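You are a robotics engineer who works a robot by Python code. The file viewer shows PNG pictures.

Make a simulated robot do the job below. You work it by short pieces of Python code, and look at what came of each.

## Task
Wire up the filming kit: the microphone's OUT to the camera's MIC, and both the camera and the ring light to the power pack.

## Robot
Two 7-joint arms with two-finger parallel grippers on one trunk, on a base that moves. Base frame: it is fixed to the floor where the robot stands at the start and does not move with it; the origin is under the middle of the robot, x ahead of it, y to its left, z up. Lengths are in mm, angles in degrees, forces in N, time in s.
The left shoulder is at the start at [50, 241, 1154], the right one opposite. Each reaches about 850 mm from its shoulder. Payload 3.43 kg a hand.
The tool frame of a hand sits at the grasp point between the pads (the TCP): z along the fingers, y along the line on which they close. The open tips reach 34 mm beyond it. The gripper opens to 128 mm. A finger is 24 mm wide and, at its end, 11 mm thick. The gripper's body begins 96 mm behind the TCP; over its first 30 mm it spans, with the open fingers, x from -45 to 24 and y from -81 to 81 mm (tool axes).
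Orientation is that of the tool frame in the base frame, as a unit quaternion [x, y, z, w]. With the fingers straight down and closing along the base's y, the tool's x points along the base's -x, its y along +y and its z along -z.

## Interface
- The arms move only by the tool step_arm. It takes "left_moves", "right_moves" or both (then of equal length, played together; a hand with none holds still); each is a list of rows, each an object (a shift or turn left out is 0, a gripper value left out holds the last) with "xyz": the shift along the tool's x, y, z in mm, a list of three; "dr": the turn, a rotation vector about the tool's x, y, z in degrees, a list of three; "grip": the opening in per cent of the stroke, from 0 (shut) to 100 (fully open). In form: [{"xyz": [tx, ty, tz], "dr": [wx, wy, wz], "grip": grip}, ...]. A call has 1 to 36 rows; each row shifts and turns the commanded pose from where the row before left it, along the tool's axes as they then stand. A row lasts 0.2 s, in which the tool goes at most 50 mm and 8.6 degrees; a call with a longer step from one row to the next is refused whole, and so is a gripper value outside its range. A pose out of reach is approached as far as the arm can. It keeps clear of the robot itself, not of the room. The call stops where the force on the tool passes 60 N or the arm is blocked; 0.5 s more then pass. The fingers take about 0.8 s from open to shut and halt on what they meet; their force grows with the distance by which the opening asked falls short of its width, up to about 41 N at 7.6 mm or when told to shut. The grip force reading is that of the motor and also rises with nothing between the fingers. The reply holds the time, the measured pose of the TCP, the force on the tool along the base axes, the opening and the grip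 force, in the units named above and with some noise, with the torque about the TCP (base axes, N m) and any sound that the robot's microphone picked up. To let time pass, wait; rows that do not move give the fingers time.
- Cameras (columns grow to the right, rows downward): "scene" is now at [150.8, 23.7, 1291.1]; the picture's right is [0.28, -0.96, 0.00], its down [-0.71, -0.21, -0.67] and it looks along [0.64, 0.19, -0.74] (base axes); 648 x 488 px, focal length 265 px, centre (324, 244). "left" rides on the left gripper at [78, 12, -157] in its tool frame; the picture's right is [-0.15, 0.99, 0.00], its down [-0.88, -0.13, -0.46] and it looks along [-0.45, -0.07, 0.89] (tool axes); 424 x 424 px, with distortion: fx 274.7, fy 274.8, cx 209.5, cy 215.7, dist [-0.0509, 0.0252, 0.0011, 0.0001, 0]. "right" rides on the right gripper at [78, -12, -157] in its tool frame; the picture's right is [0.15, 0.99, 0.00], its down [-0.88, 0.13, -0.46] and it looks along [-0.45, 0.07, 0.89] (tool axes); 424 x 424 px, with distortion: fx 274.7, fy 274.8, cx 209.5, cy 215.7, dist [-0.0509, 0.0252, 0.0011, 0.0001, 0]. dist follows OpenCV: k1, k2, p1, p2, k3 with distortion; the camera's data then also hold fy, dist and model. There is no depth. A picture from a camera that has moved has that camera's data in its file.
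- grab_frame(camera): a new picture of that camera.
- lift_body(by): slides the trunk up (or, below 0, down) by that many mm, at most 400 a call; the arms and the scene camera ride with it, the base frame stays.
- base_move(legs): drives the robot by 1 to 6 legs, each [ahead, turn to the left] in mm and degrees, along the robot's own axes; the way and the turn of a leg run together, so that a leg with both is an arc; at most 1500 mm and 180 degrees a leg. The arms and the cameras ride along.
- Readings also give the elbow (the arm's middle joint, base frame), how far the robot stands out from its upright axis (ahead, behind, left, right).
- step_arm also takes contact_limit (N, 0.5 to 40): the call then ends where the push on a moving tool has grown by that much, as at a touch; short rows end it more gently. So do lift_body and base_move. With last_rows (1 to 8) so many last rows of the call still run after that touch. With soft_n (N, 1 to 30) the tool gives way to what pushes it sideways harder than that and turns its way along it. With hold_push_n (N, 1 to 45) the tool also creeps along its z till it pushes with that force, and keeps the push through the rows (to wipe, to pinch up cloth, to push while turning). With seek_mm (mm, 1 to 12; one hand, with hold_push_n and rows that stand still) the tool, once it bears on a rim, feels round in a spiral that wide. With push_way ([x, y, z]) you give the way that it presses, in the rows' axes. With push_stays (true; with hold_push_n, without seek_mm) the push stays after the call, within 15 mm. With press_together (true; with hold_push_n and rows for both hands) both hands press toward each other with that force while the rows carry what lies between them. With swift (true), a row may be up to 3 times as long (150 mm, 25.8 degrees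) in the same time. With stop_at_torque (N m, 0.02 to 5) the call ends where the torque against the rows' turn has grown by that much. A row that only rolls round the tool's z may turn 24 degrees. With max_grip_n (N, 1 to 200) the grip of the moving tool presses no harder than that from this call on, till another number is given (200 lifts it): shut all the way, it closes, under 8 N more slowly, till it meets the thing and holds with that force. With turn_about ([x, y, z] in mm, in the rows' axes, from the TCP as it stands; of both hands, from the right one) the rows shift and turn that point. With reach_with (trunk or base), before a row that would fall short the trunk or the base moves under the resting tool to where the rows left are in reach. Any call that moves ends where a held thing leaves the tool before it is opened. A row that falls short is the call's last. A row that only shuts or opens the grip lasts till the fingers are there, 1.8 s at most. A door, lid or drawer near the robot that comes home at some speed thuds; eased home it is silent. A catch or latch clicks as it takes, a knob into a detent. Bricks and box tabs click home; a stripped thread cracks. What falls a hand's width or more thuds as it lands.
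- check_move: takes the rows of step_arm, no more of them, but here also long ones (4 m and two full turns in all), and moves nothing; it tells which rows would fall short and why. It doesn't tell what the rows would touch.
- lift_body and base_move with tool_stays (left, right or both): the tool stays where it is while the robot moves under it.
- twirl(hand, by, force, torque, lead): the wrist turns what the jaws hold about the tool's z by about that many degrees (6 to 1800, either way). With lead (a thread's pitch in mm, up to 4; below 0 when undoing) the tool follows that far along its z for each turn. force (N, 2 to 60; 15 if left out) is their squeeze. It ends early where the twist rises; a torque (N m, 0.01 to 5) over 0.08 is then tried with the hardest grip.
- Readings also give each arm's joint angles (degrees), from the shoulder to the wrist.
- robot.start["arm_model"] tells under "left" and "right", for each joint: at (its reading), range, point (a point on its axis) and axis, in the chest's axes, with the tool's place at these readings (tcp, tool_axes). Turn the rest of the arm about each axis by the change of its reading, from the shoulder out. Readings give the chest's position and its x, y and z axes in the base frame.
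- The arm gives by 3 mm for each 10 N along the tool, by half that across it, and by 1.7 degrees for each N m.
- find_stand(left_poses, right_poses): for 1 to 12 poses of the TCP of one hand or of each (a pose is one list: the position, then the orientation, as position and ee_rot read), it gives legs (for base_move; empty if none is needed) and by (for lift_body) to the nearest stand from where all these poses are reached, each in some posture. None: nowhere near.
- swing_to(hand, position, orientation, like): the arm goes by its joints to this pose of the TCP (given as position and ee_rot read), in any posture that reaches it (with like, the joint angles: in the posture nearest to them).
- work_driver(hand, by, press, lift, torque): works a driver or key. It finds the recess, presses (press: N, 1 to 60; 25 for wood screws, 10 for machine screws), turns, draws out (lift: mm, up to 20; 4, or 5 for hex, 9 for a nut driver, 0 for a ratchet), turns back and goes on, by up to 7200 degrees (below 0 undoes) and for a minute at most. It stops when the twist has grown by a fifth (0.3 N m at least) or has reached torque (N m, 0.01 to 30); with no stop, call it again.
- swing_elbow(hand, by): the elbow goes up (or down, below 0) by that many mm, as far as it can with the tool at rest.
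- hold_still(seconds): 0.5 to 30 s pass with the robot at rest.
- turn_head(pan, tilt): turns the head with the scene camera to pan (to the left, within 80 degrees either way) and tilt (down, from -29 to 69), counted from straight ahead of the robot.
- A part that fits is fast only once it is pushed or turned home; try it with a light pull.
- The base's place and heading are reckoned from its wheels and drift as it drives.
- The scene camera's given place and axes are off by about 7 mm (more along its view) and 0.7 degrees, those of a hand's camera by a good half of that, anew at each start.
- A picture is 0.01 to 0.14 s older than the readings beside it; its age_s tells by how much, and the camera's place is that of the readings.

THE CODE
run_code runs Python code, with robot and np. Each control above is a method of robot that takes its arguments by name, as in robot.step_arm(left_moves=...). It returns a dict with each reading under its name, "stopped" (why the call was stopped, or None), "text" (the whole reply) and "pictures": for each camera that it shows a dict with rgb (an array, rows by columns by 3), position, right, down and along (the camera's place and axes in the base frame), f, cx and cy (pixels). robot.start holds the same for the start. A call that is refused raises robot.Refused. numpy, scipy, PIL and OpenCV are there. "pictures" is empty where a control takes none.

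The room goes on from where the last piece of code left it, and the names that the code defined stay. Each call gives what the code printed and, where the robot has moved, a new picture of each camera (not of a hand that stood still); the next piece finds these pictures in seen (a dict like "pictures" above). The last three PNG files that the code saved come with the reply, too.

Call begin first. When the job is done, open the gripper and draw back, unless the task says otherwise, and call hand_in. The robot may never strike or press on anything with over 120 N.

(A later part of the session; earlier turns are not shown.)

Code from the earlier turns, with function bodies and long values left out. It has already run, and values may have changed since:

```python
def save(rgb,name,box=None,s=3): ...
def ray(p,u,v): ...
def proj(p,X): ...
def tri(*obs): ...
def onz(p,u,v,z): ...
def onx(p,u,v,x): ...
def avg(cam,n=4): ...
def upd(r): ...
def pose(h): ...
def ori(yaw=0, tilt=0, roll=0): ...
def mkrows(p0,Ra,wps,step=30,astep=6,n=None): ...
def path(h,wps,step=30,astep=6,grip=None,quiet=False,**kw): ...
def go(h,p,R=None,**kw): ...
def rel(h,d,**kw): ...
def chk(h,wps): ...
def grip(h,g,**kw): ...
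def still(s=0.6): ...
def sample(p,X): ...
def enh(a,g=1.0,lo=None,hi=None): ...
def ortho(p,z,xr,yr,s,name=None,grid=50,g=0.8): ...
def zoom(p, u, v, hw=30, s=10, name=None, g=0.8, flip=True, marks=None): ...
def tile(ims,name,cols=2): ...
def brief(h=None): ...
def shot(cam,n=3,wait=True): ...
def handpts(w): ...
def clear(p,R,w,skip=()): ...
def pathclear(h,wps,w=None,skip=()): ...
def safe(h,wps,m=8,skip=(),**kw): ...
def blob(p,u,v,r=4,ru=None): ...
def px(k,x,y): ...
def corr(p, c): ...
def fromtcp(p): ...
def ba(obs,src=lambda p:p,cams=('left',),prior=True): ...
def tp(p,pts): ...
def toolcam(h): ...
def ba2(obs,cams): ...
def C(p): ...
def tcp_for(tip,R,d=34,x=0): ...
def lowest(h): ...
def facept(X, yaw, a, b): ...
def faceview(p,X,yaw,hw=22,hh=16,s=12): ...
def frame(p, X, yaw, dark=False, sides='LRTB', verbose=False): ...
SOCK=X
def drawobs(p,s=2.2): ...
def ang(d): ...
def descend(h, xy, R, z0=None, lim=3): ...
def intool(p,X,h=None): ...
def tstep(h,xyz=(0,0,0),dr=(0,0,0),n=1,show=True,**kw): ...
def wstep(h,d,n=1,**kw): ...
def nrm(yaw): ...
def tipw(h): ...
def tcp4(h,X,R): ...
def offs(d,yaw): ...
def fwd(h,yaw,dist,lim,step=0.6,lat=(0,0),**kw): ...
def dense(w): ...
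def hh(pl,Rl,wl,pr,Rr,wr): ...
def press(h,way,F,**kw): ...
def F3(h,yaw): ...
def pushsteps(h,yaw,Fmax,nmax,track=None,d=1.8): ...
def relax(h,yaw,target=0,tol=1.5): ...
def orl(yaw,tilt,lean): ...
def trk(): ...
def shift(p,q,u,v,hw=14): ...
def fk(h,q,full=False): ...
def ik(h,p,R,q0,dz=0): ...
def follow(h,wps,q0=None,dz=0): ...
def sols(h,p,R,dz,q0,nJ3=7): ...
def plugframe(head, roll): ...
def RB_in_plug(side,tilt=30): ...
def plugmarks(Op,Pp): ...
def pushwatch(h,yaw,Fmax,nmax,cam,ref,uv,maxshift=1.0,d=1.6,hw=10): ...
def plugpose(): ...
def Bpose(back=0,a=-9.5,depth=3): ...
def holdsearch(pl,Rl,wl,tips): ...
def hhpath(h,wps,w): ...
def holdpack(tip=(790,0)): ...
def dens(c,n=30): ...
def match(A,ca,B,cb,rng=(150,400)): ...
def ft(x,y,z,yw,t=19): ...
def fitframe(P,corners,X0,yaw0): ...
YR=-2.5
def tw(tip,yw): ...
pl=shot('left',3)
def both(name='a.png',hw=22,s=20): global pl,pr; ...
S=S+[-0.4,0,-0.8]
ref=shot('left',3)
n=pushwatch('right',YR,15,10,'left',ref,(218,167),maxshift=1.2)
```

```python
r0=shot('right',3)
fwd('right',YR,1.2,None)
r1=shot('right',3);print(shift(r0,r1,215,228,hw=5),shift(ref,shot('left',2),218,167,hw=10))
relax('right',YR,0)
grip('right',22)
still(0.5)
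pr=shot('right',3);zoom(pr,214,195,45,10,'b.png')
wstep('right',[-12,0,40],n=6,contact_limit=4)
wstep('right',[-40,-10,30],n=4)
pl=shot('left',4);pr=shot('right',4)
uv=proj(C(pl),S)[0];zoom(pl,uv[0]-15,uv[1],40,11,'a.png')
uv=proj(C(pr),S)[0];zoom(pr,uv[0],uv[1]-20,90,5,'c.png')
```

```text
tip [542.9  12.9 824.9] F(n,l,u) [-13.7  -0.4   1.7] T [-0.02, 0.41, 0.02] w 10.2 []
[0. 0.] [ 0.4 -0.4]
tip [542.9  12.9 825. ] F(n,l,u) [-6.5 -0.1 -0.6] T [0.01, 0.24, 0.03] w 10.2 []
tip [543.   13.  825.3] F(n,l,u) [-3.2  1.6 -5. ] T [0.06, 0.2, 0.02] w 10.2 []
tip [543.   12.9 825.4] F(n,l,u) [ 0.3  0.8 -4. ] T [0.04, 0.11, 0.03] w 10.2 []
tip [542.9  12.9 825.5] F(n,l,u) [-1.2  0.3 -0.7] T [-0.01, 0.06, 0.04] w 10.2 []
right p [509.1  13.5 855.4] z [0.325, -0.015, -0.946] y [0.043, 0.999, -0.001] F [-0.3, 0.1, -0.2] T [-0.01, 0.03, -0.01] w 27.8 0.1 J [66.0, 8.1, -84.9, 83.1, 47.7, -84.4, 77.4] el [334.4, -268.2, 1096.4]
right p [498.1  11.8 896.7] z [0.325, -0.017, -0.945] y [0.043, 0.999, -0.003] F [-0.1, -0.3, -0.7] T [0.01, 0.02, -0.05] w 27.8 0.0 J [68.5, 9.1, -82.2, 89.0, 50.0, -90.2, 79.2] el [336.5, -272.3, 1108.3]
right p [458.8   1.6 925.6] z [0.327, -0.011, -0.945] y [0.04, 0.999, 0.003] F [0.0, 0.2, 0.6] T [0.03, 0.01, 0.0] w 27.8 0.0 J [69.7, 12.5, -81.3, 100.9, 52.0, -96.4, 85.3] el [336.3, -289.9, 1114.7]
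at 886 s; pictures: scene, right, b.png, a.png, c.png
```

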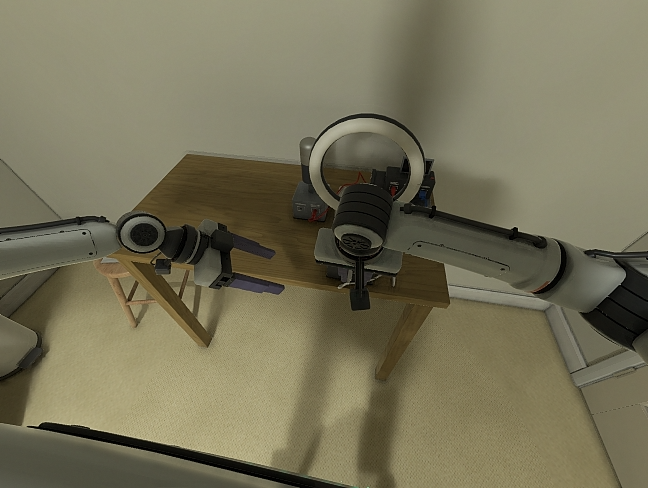

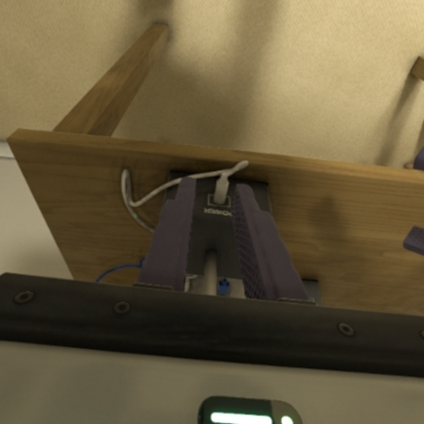

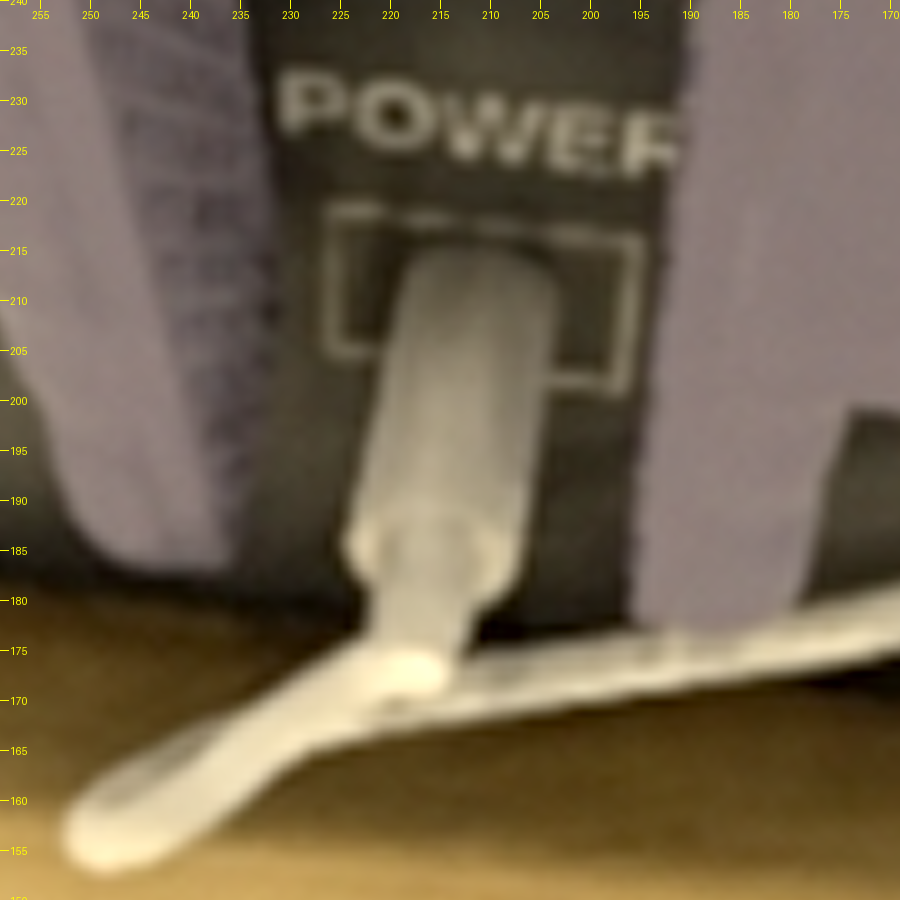

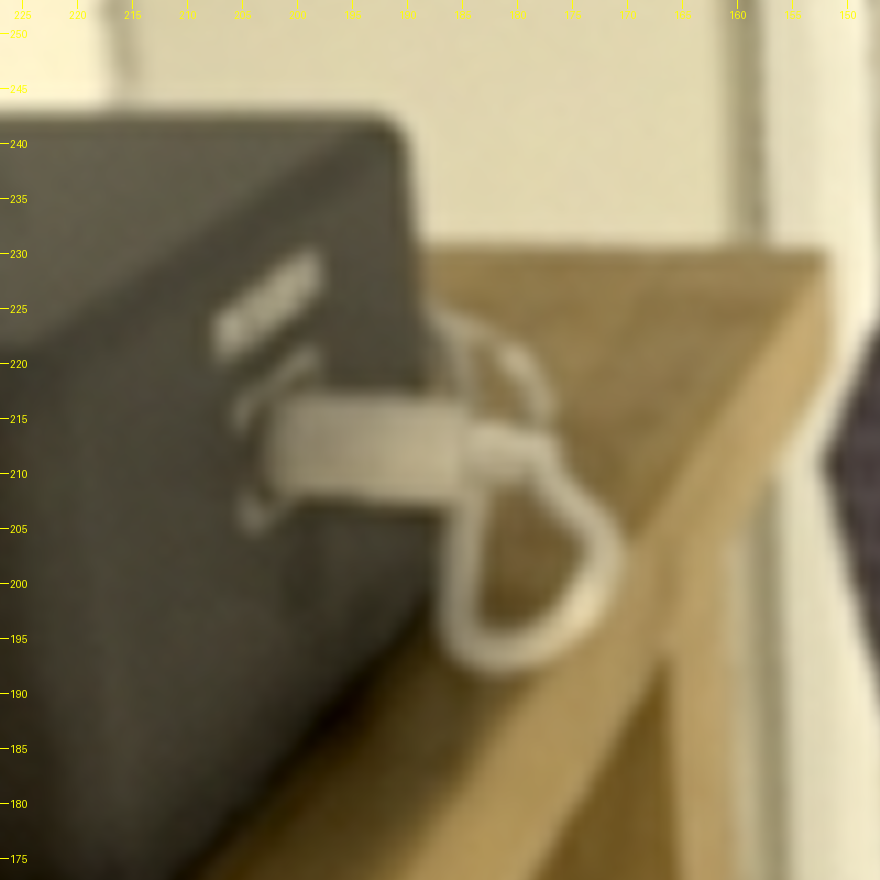

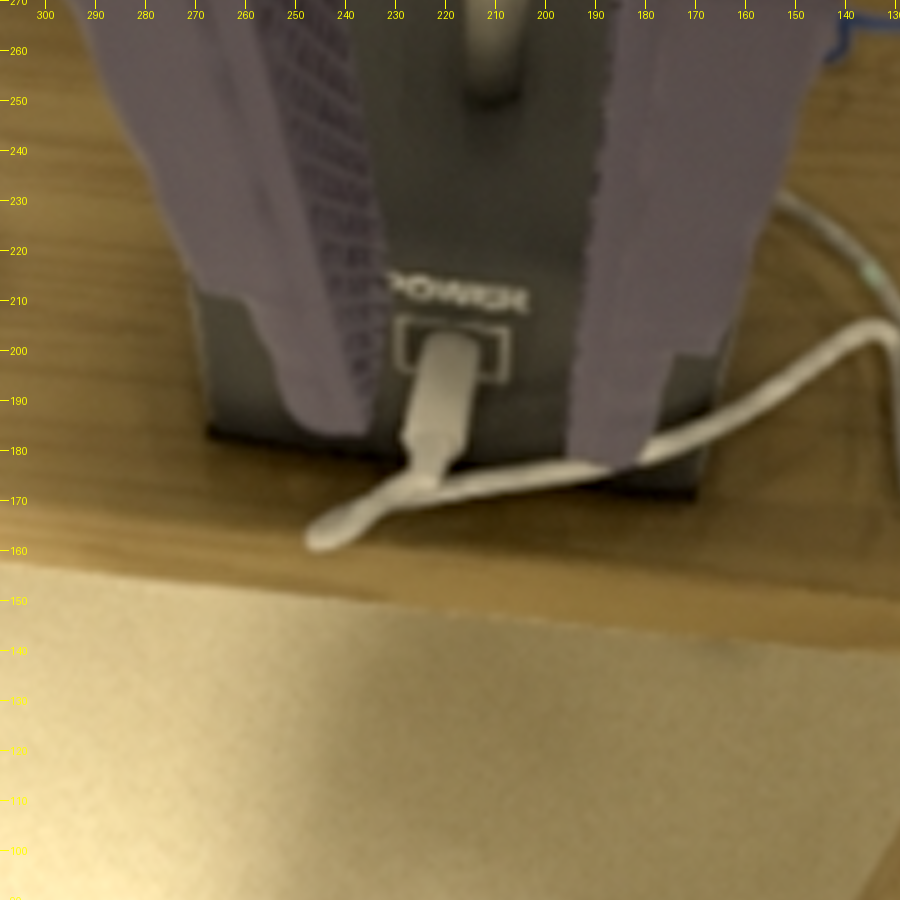

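```python
safe('right',[([440,-150,950],ori(10,25)),([520,-290,950],ori(35,35)),([680,-250,925],ori(65,50))],step=25,grip=75,m=20)
safe('left',[([520,290,930],ori(-62,45)),([680,290,910],ori(-85,50))],step=25,grip=75,m=20)
pl=shot('left',4);pr=shot('right',4)
uv=proj(C(pl),[720,70,825])[0];zoom(pl,*uv,60,8,'a.png')
uv=proj(C(pr),[715,0,825])[0];zoom(pr,*uv,45,10,'b.png')
uv=proj(C(pr),[850,-135,845])[0];print(uv);zoom(pr,*uv,70,6,'c.png')
```

```text
right p [ 678.1 -249.1  925.3] z [0.325, 0.69, -0.647] y [-0.905, 0.426, -0.0] F [-1.3, -0.1, 0.6] T [0.0, -0.02, 0.03] w 96.0 0.0 J [67.9, 31.2, -62.7, 33.6, 116.1, -67.0, -79.6] el [305.3, -390.6, 1124.6]
Traceback (most recent call last):
  File "code177", line 2, in <module>
    safe('left',[([520,290,930],ori(-62,45)),([680,290,910],ori(-85,50))],step=25,grip=75,m=20)
    ~~~~^^^^^^^^^^^^^^^^^^^^^^^^^^^^^^^^^^^^^^^^^^^^^^^^^^^^^^^^^^^^^^^^^^^^^^^^^^^^^^^^^^^^^^^
  File "code19", line 44, in safe
    if not t.startswith('every row is in reach'): raise Exception(t)
                                                  ^^^^^^^^^^^^^^^^^^
Exception: left hand would fall short: row 6, 7 (row 6: the arm is stretched; short by 4.0 mm and 1.0 degrees; no clear posture reaches the last pose from here; it does with the base 100.0 mm ahead and 0.0 to the left and the trunk moved by -150.0; it does with the tool turned by [22.0, -12.0, 16.0] degrees about the base axes; with reach_with the robot looks for a place from which the rows are in reach)
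at 890 s; pictures: scene, right
```

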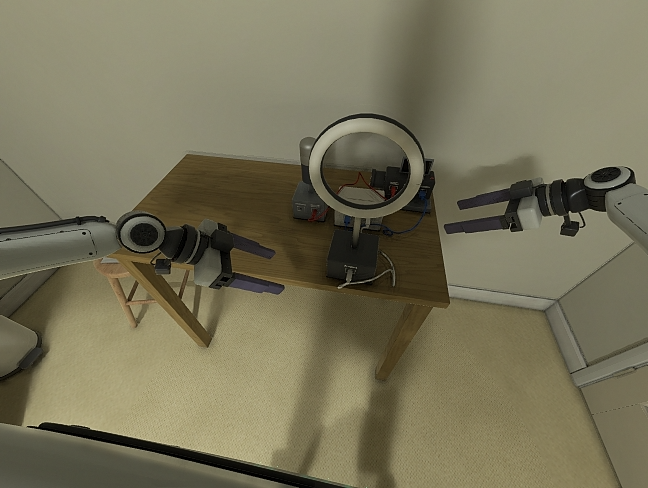

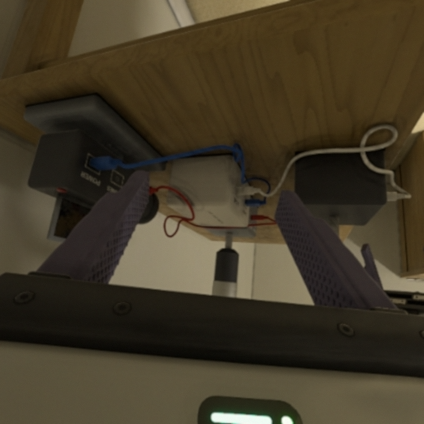

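```python
safe('left',[([520,290,930],ori(-62,45)),([650,270,915],ori(-65,45))],step=25,grip=75,m=20)
grip('right',100)
pl=shot('left',4);pr=shot('right',4)
uv=proj(C(pl),[720,70,825])[0];zoom(pl,*uv,60,8,'a.png')
zoom(pr,300,185,120,4,'b.png')
uv=proj(C(pr),[850,-135,845])[0];print(uv);zoom(pr,*uv,60,7,'c.png')
```

```text
left p [650.6 269.4 916.7] z [0.296, -0.647, -0.703] y [0.908, 0.419, -0.003] F [-1.5, -0.3, -0.4] T [0.01, 0.04, 0.05] w 95.6 0.2 J [68.8, 41.1, -73.1, 47.1, 120.5, -63.0, -74.4] el [284.6, 429.7, 1132.8]
right p [ 680.  -248.1  924.9] z [0.322, 0.693, -0.645] y [-0.906, 0.423, 0.002] F [0.4, -0.4, -0.1] T [0.01, -0.02, 0.03] w 127.7 0.1 J [68.1, 30.9, -62.6, 32.9, 116.2, -67.3, -80.0] el [307.3, -386.5, 1124.2]
[124.7 176.3]
at 896 s; pictures: scene, right, left, a.png, b.png, c.png
```

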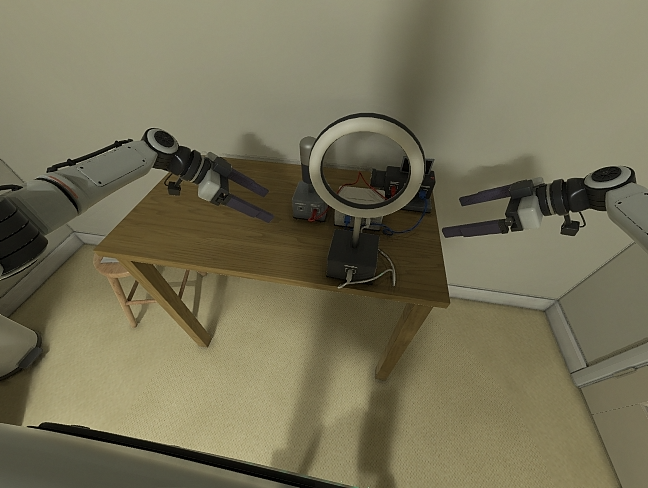

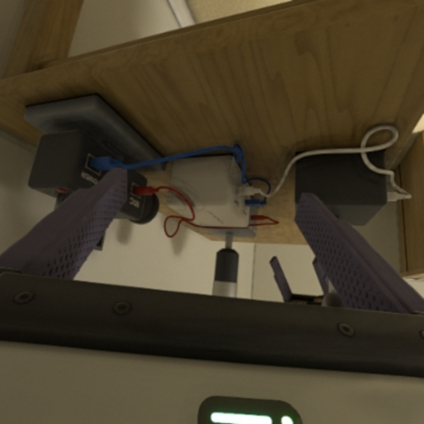

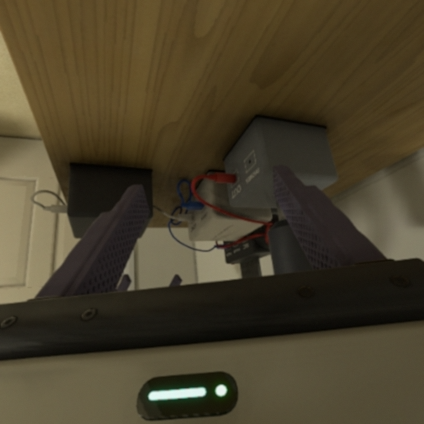

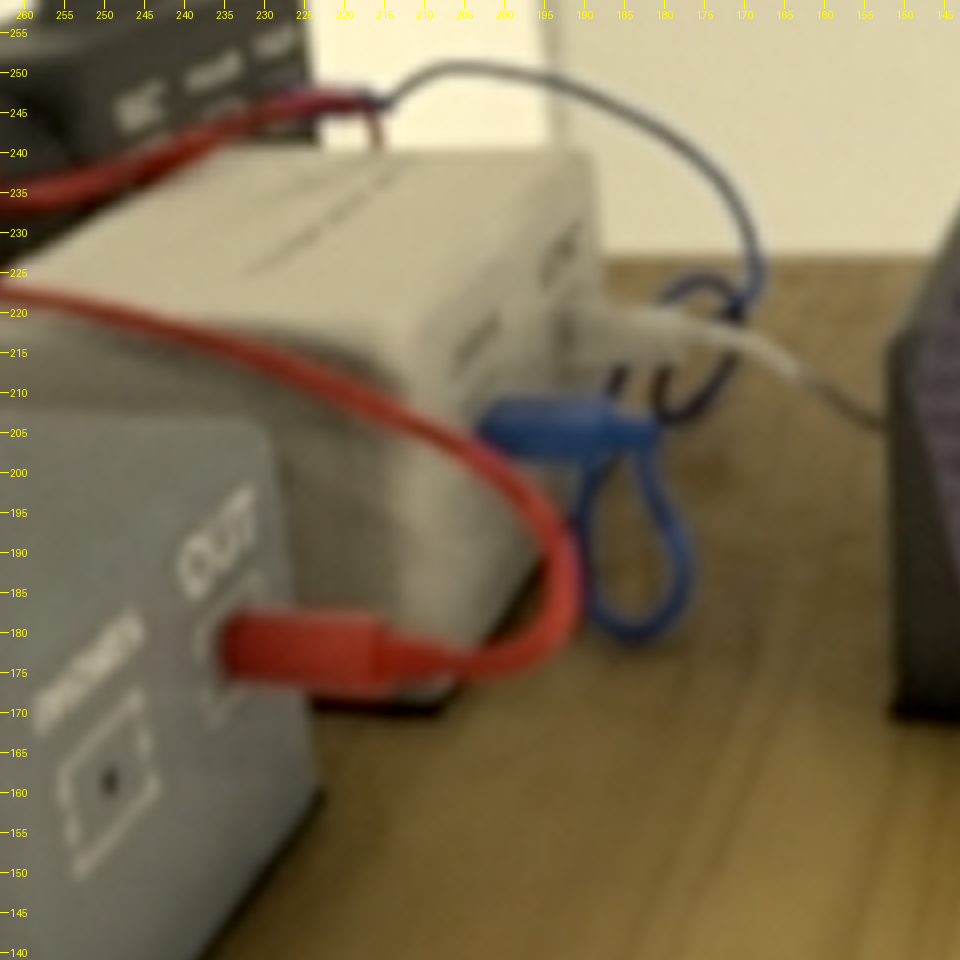

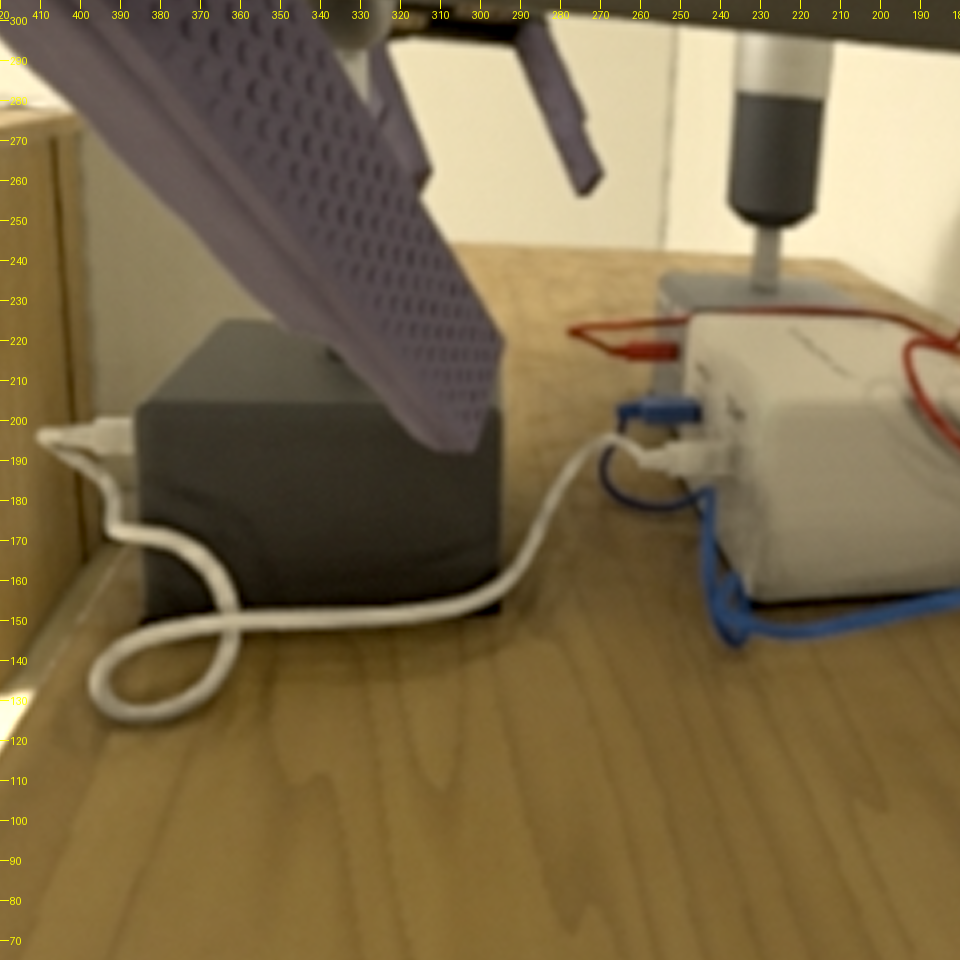

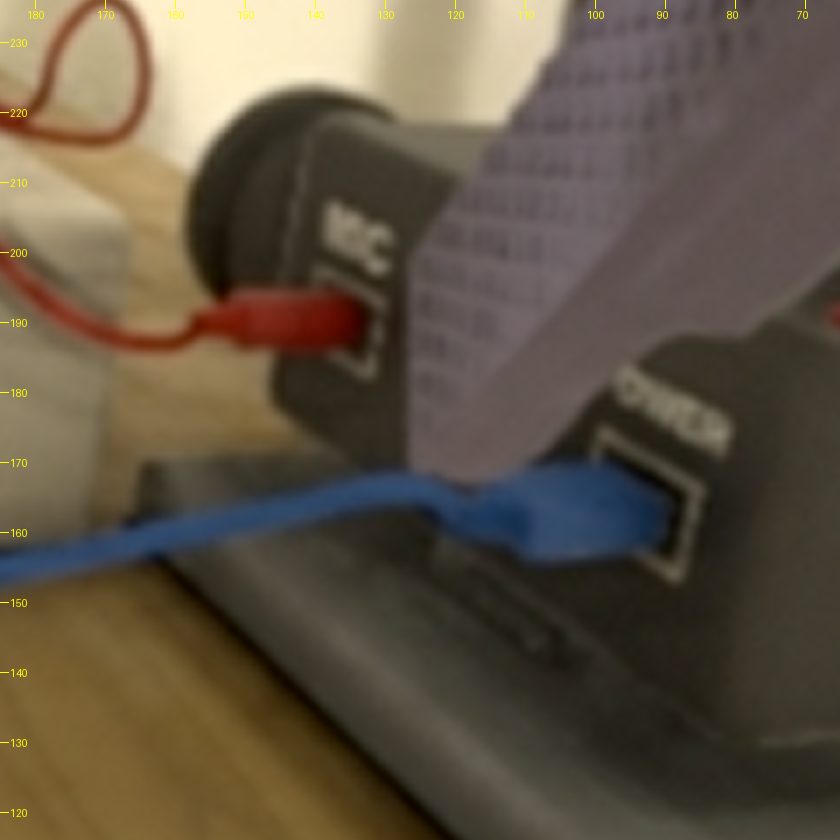

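```python
safe('right',[([560,-330,960],ori(40,40)),([400,-330,980],ori(20,45))],step=25,m=20)
safe('left',[([520,330,960],ori(-45,42)),([400,330,980],ori(-25,45))],step=25,grip=100,m=20)
still(4);brief('left');brief('right')
ps=shot('scene',4);zoom(ps,368,215,110,4,'a.png',flip=False)
pr=shot('right',3);zoom(pr,212,190,150,3,'b.png')
pl=shot('left',3);zoom(pl,212,190,150,3,'c.png')
```

```text
right p [ 399.1 -332.3  979.7] z [0.668, 0.241, -0.704] y [-0.338, 0.941, 0.002] F [-0.2, -0.6, -0.5] T [0.01, 0.01, -0.03] w 127.7 0.1 J [57.5, 103.0, -79.4, 138.8, 51.7, -29.7, 36.7] el [6.8, -547.3, 1249.9]
left p [400.7 331.9 978.6] z [0.642, -0.295, -0.708] y [0.424, 0.906, 0.007] F [0.2, -0.1, -0.1] T [0.03, 0.02, 0.0] w 127.9 0.1 J [66.4, 104.0, -87.1, 136.5, 63.8, -28.4, 20.1] el [5.1, 547.6, 1238.5]
left p [400.8 332.  978.2] z [0.641, -0.297, -0.707] y [0.425, 0.905, 0.005] F [0.2, 0.1, -0.2] T [0.02, 0.02, -0.01] w 127.9 0.1 J [66.3, 103.9, -87.0, 136.3, 64.3, -28.4, 19.5] el [3.7, 547.6, 1240.5]
right p [ 399.4 -332.5  979.3] z [0.666, 0.242, -0.705] y [-0.34, 0.941, 0.002] F [-0.1, -0.1, 0.6] T [0.01, 0.01, 0.0] w 127.7 0.0 J [57.4, 103.0, -79.1, 138.6, 52.5, -29.8, 35.9] el [6.8, -547.3, 1249.9]
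at 907 s; pictures: scene, right, left, a.png, b.png, c.png
```

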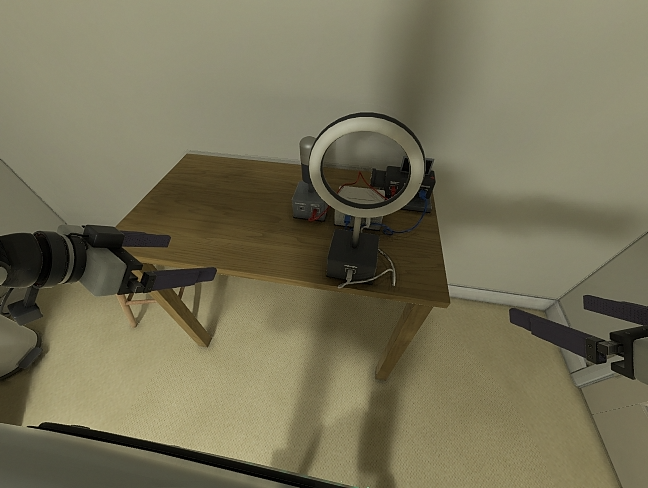

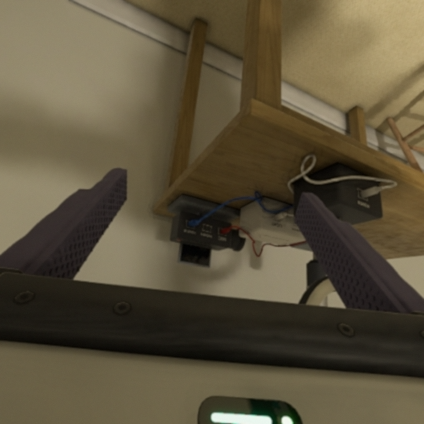

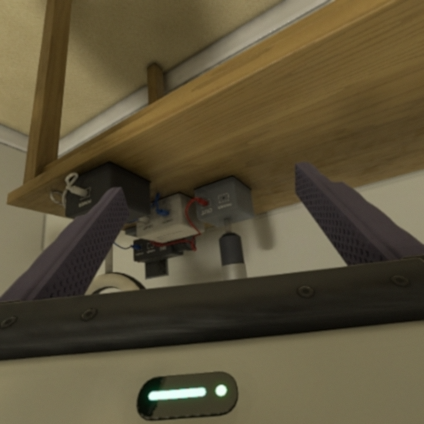

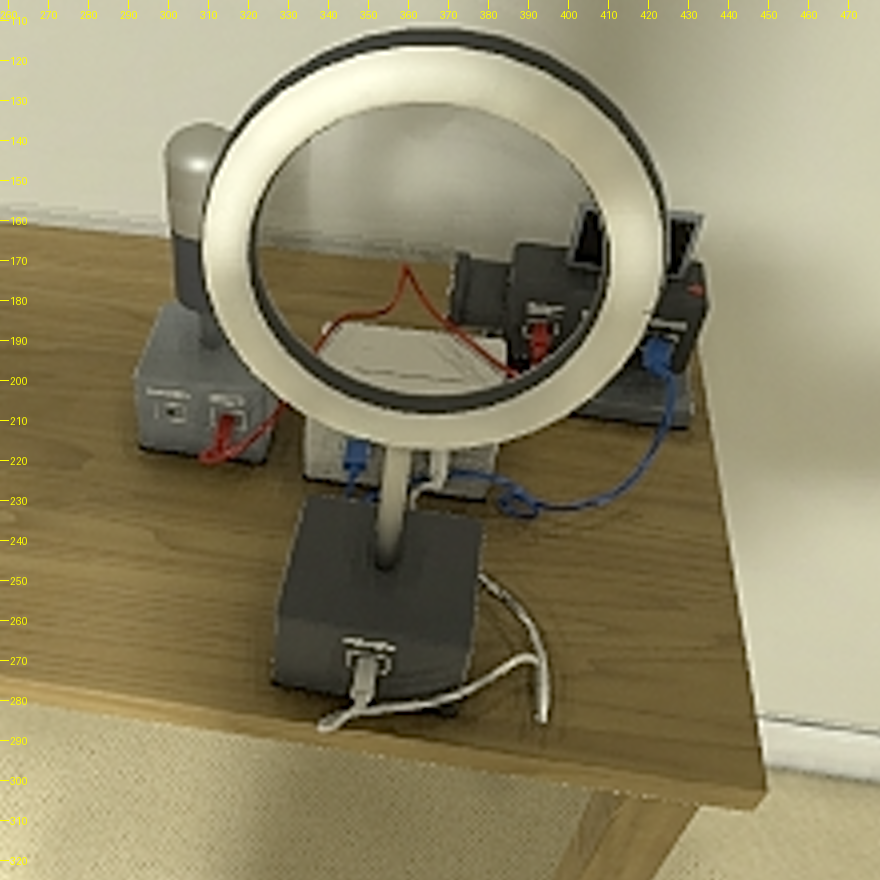

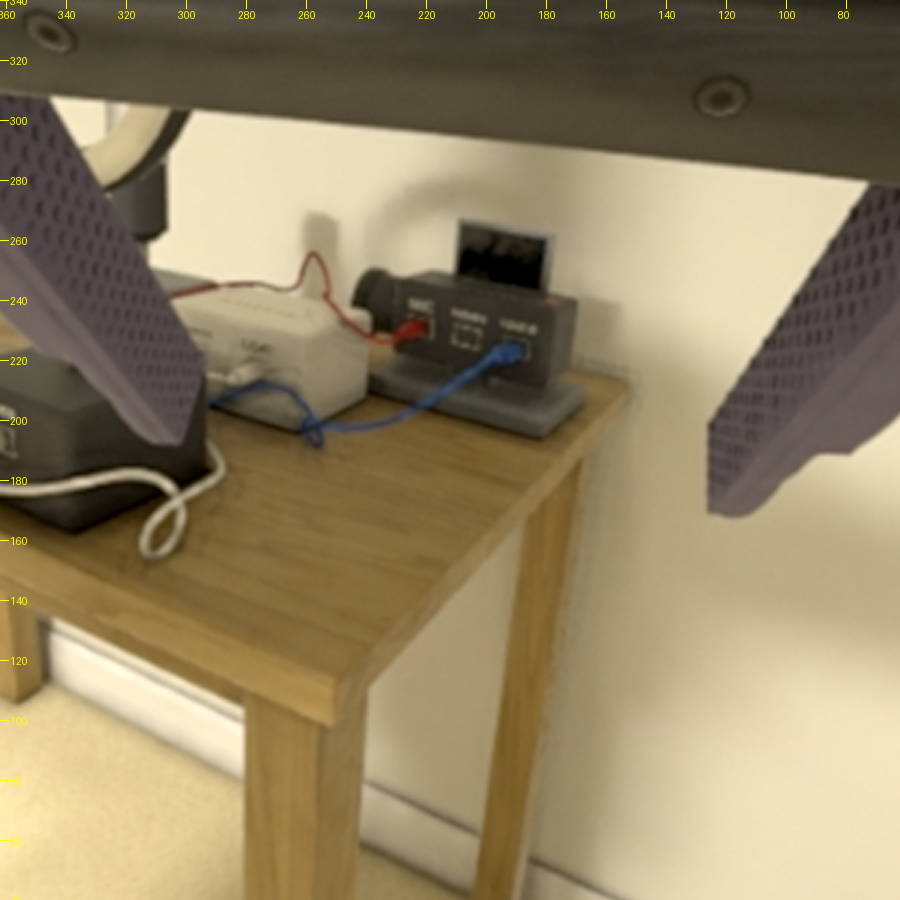

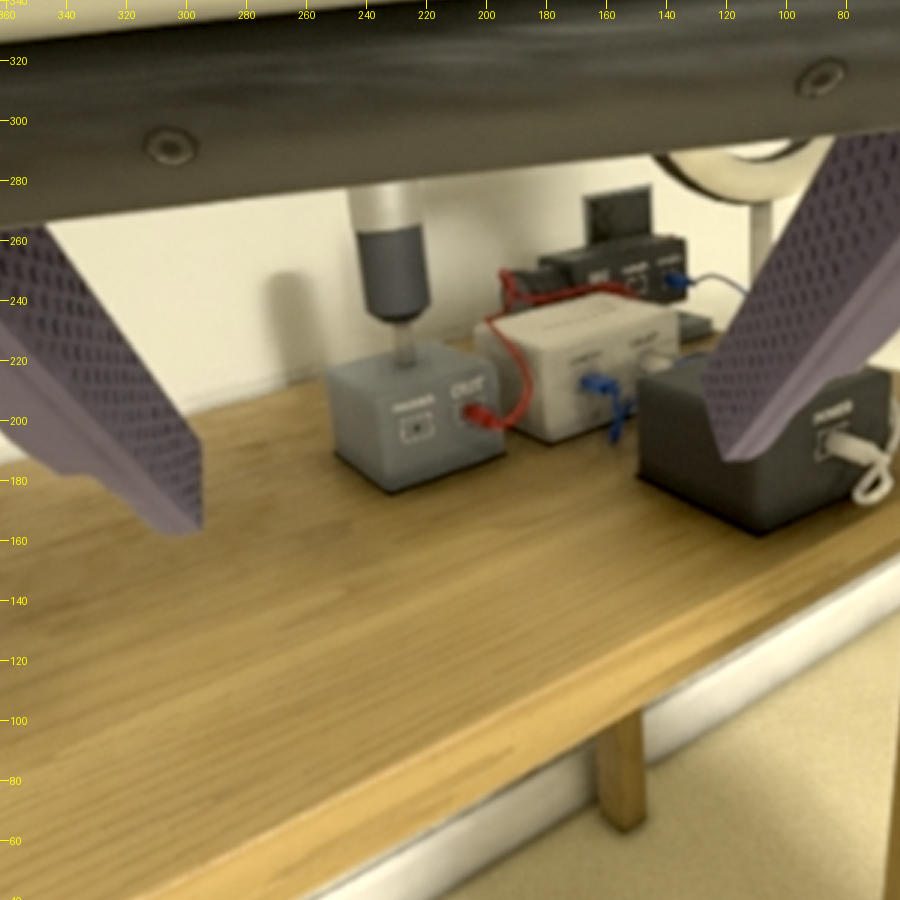

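Request:
hand_in()

```text
Handed in.
```

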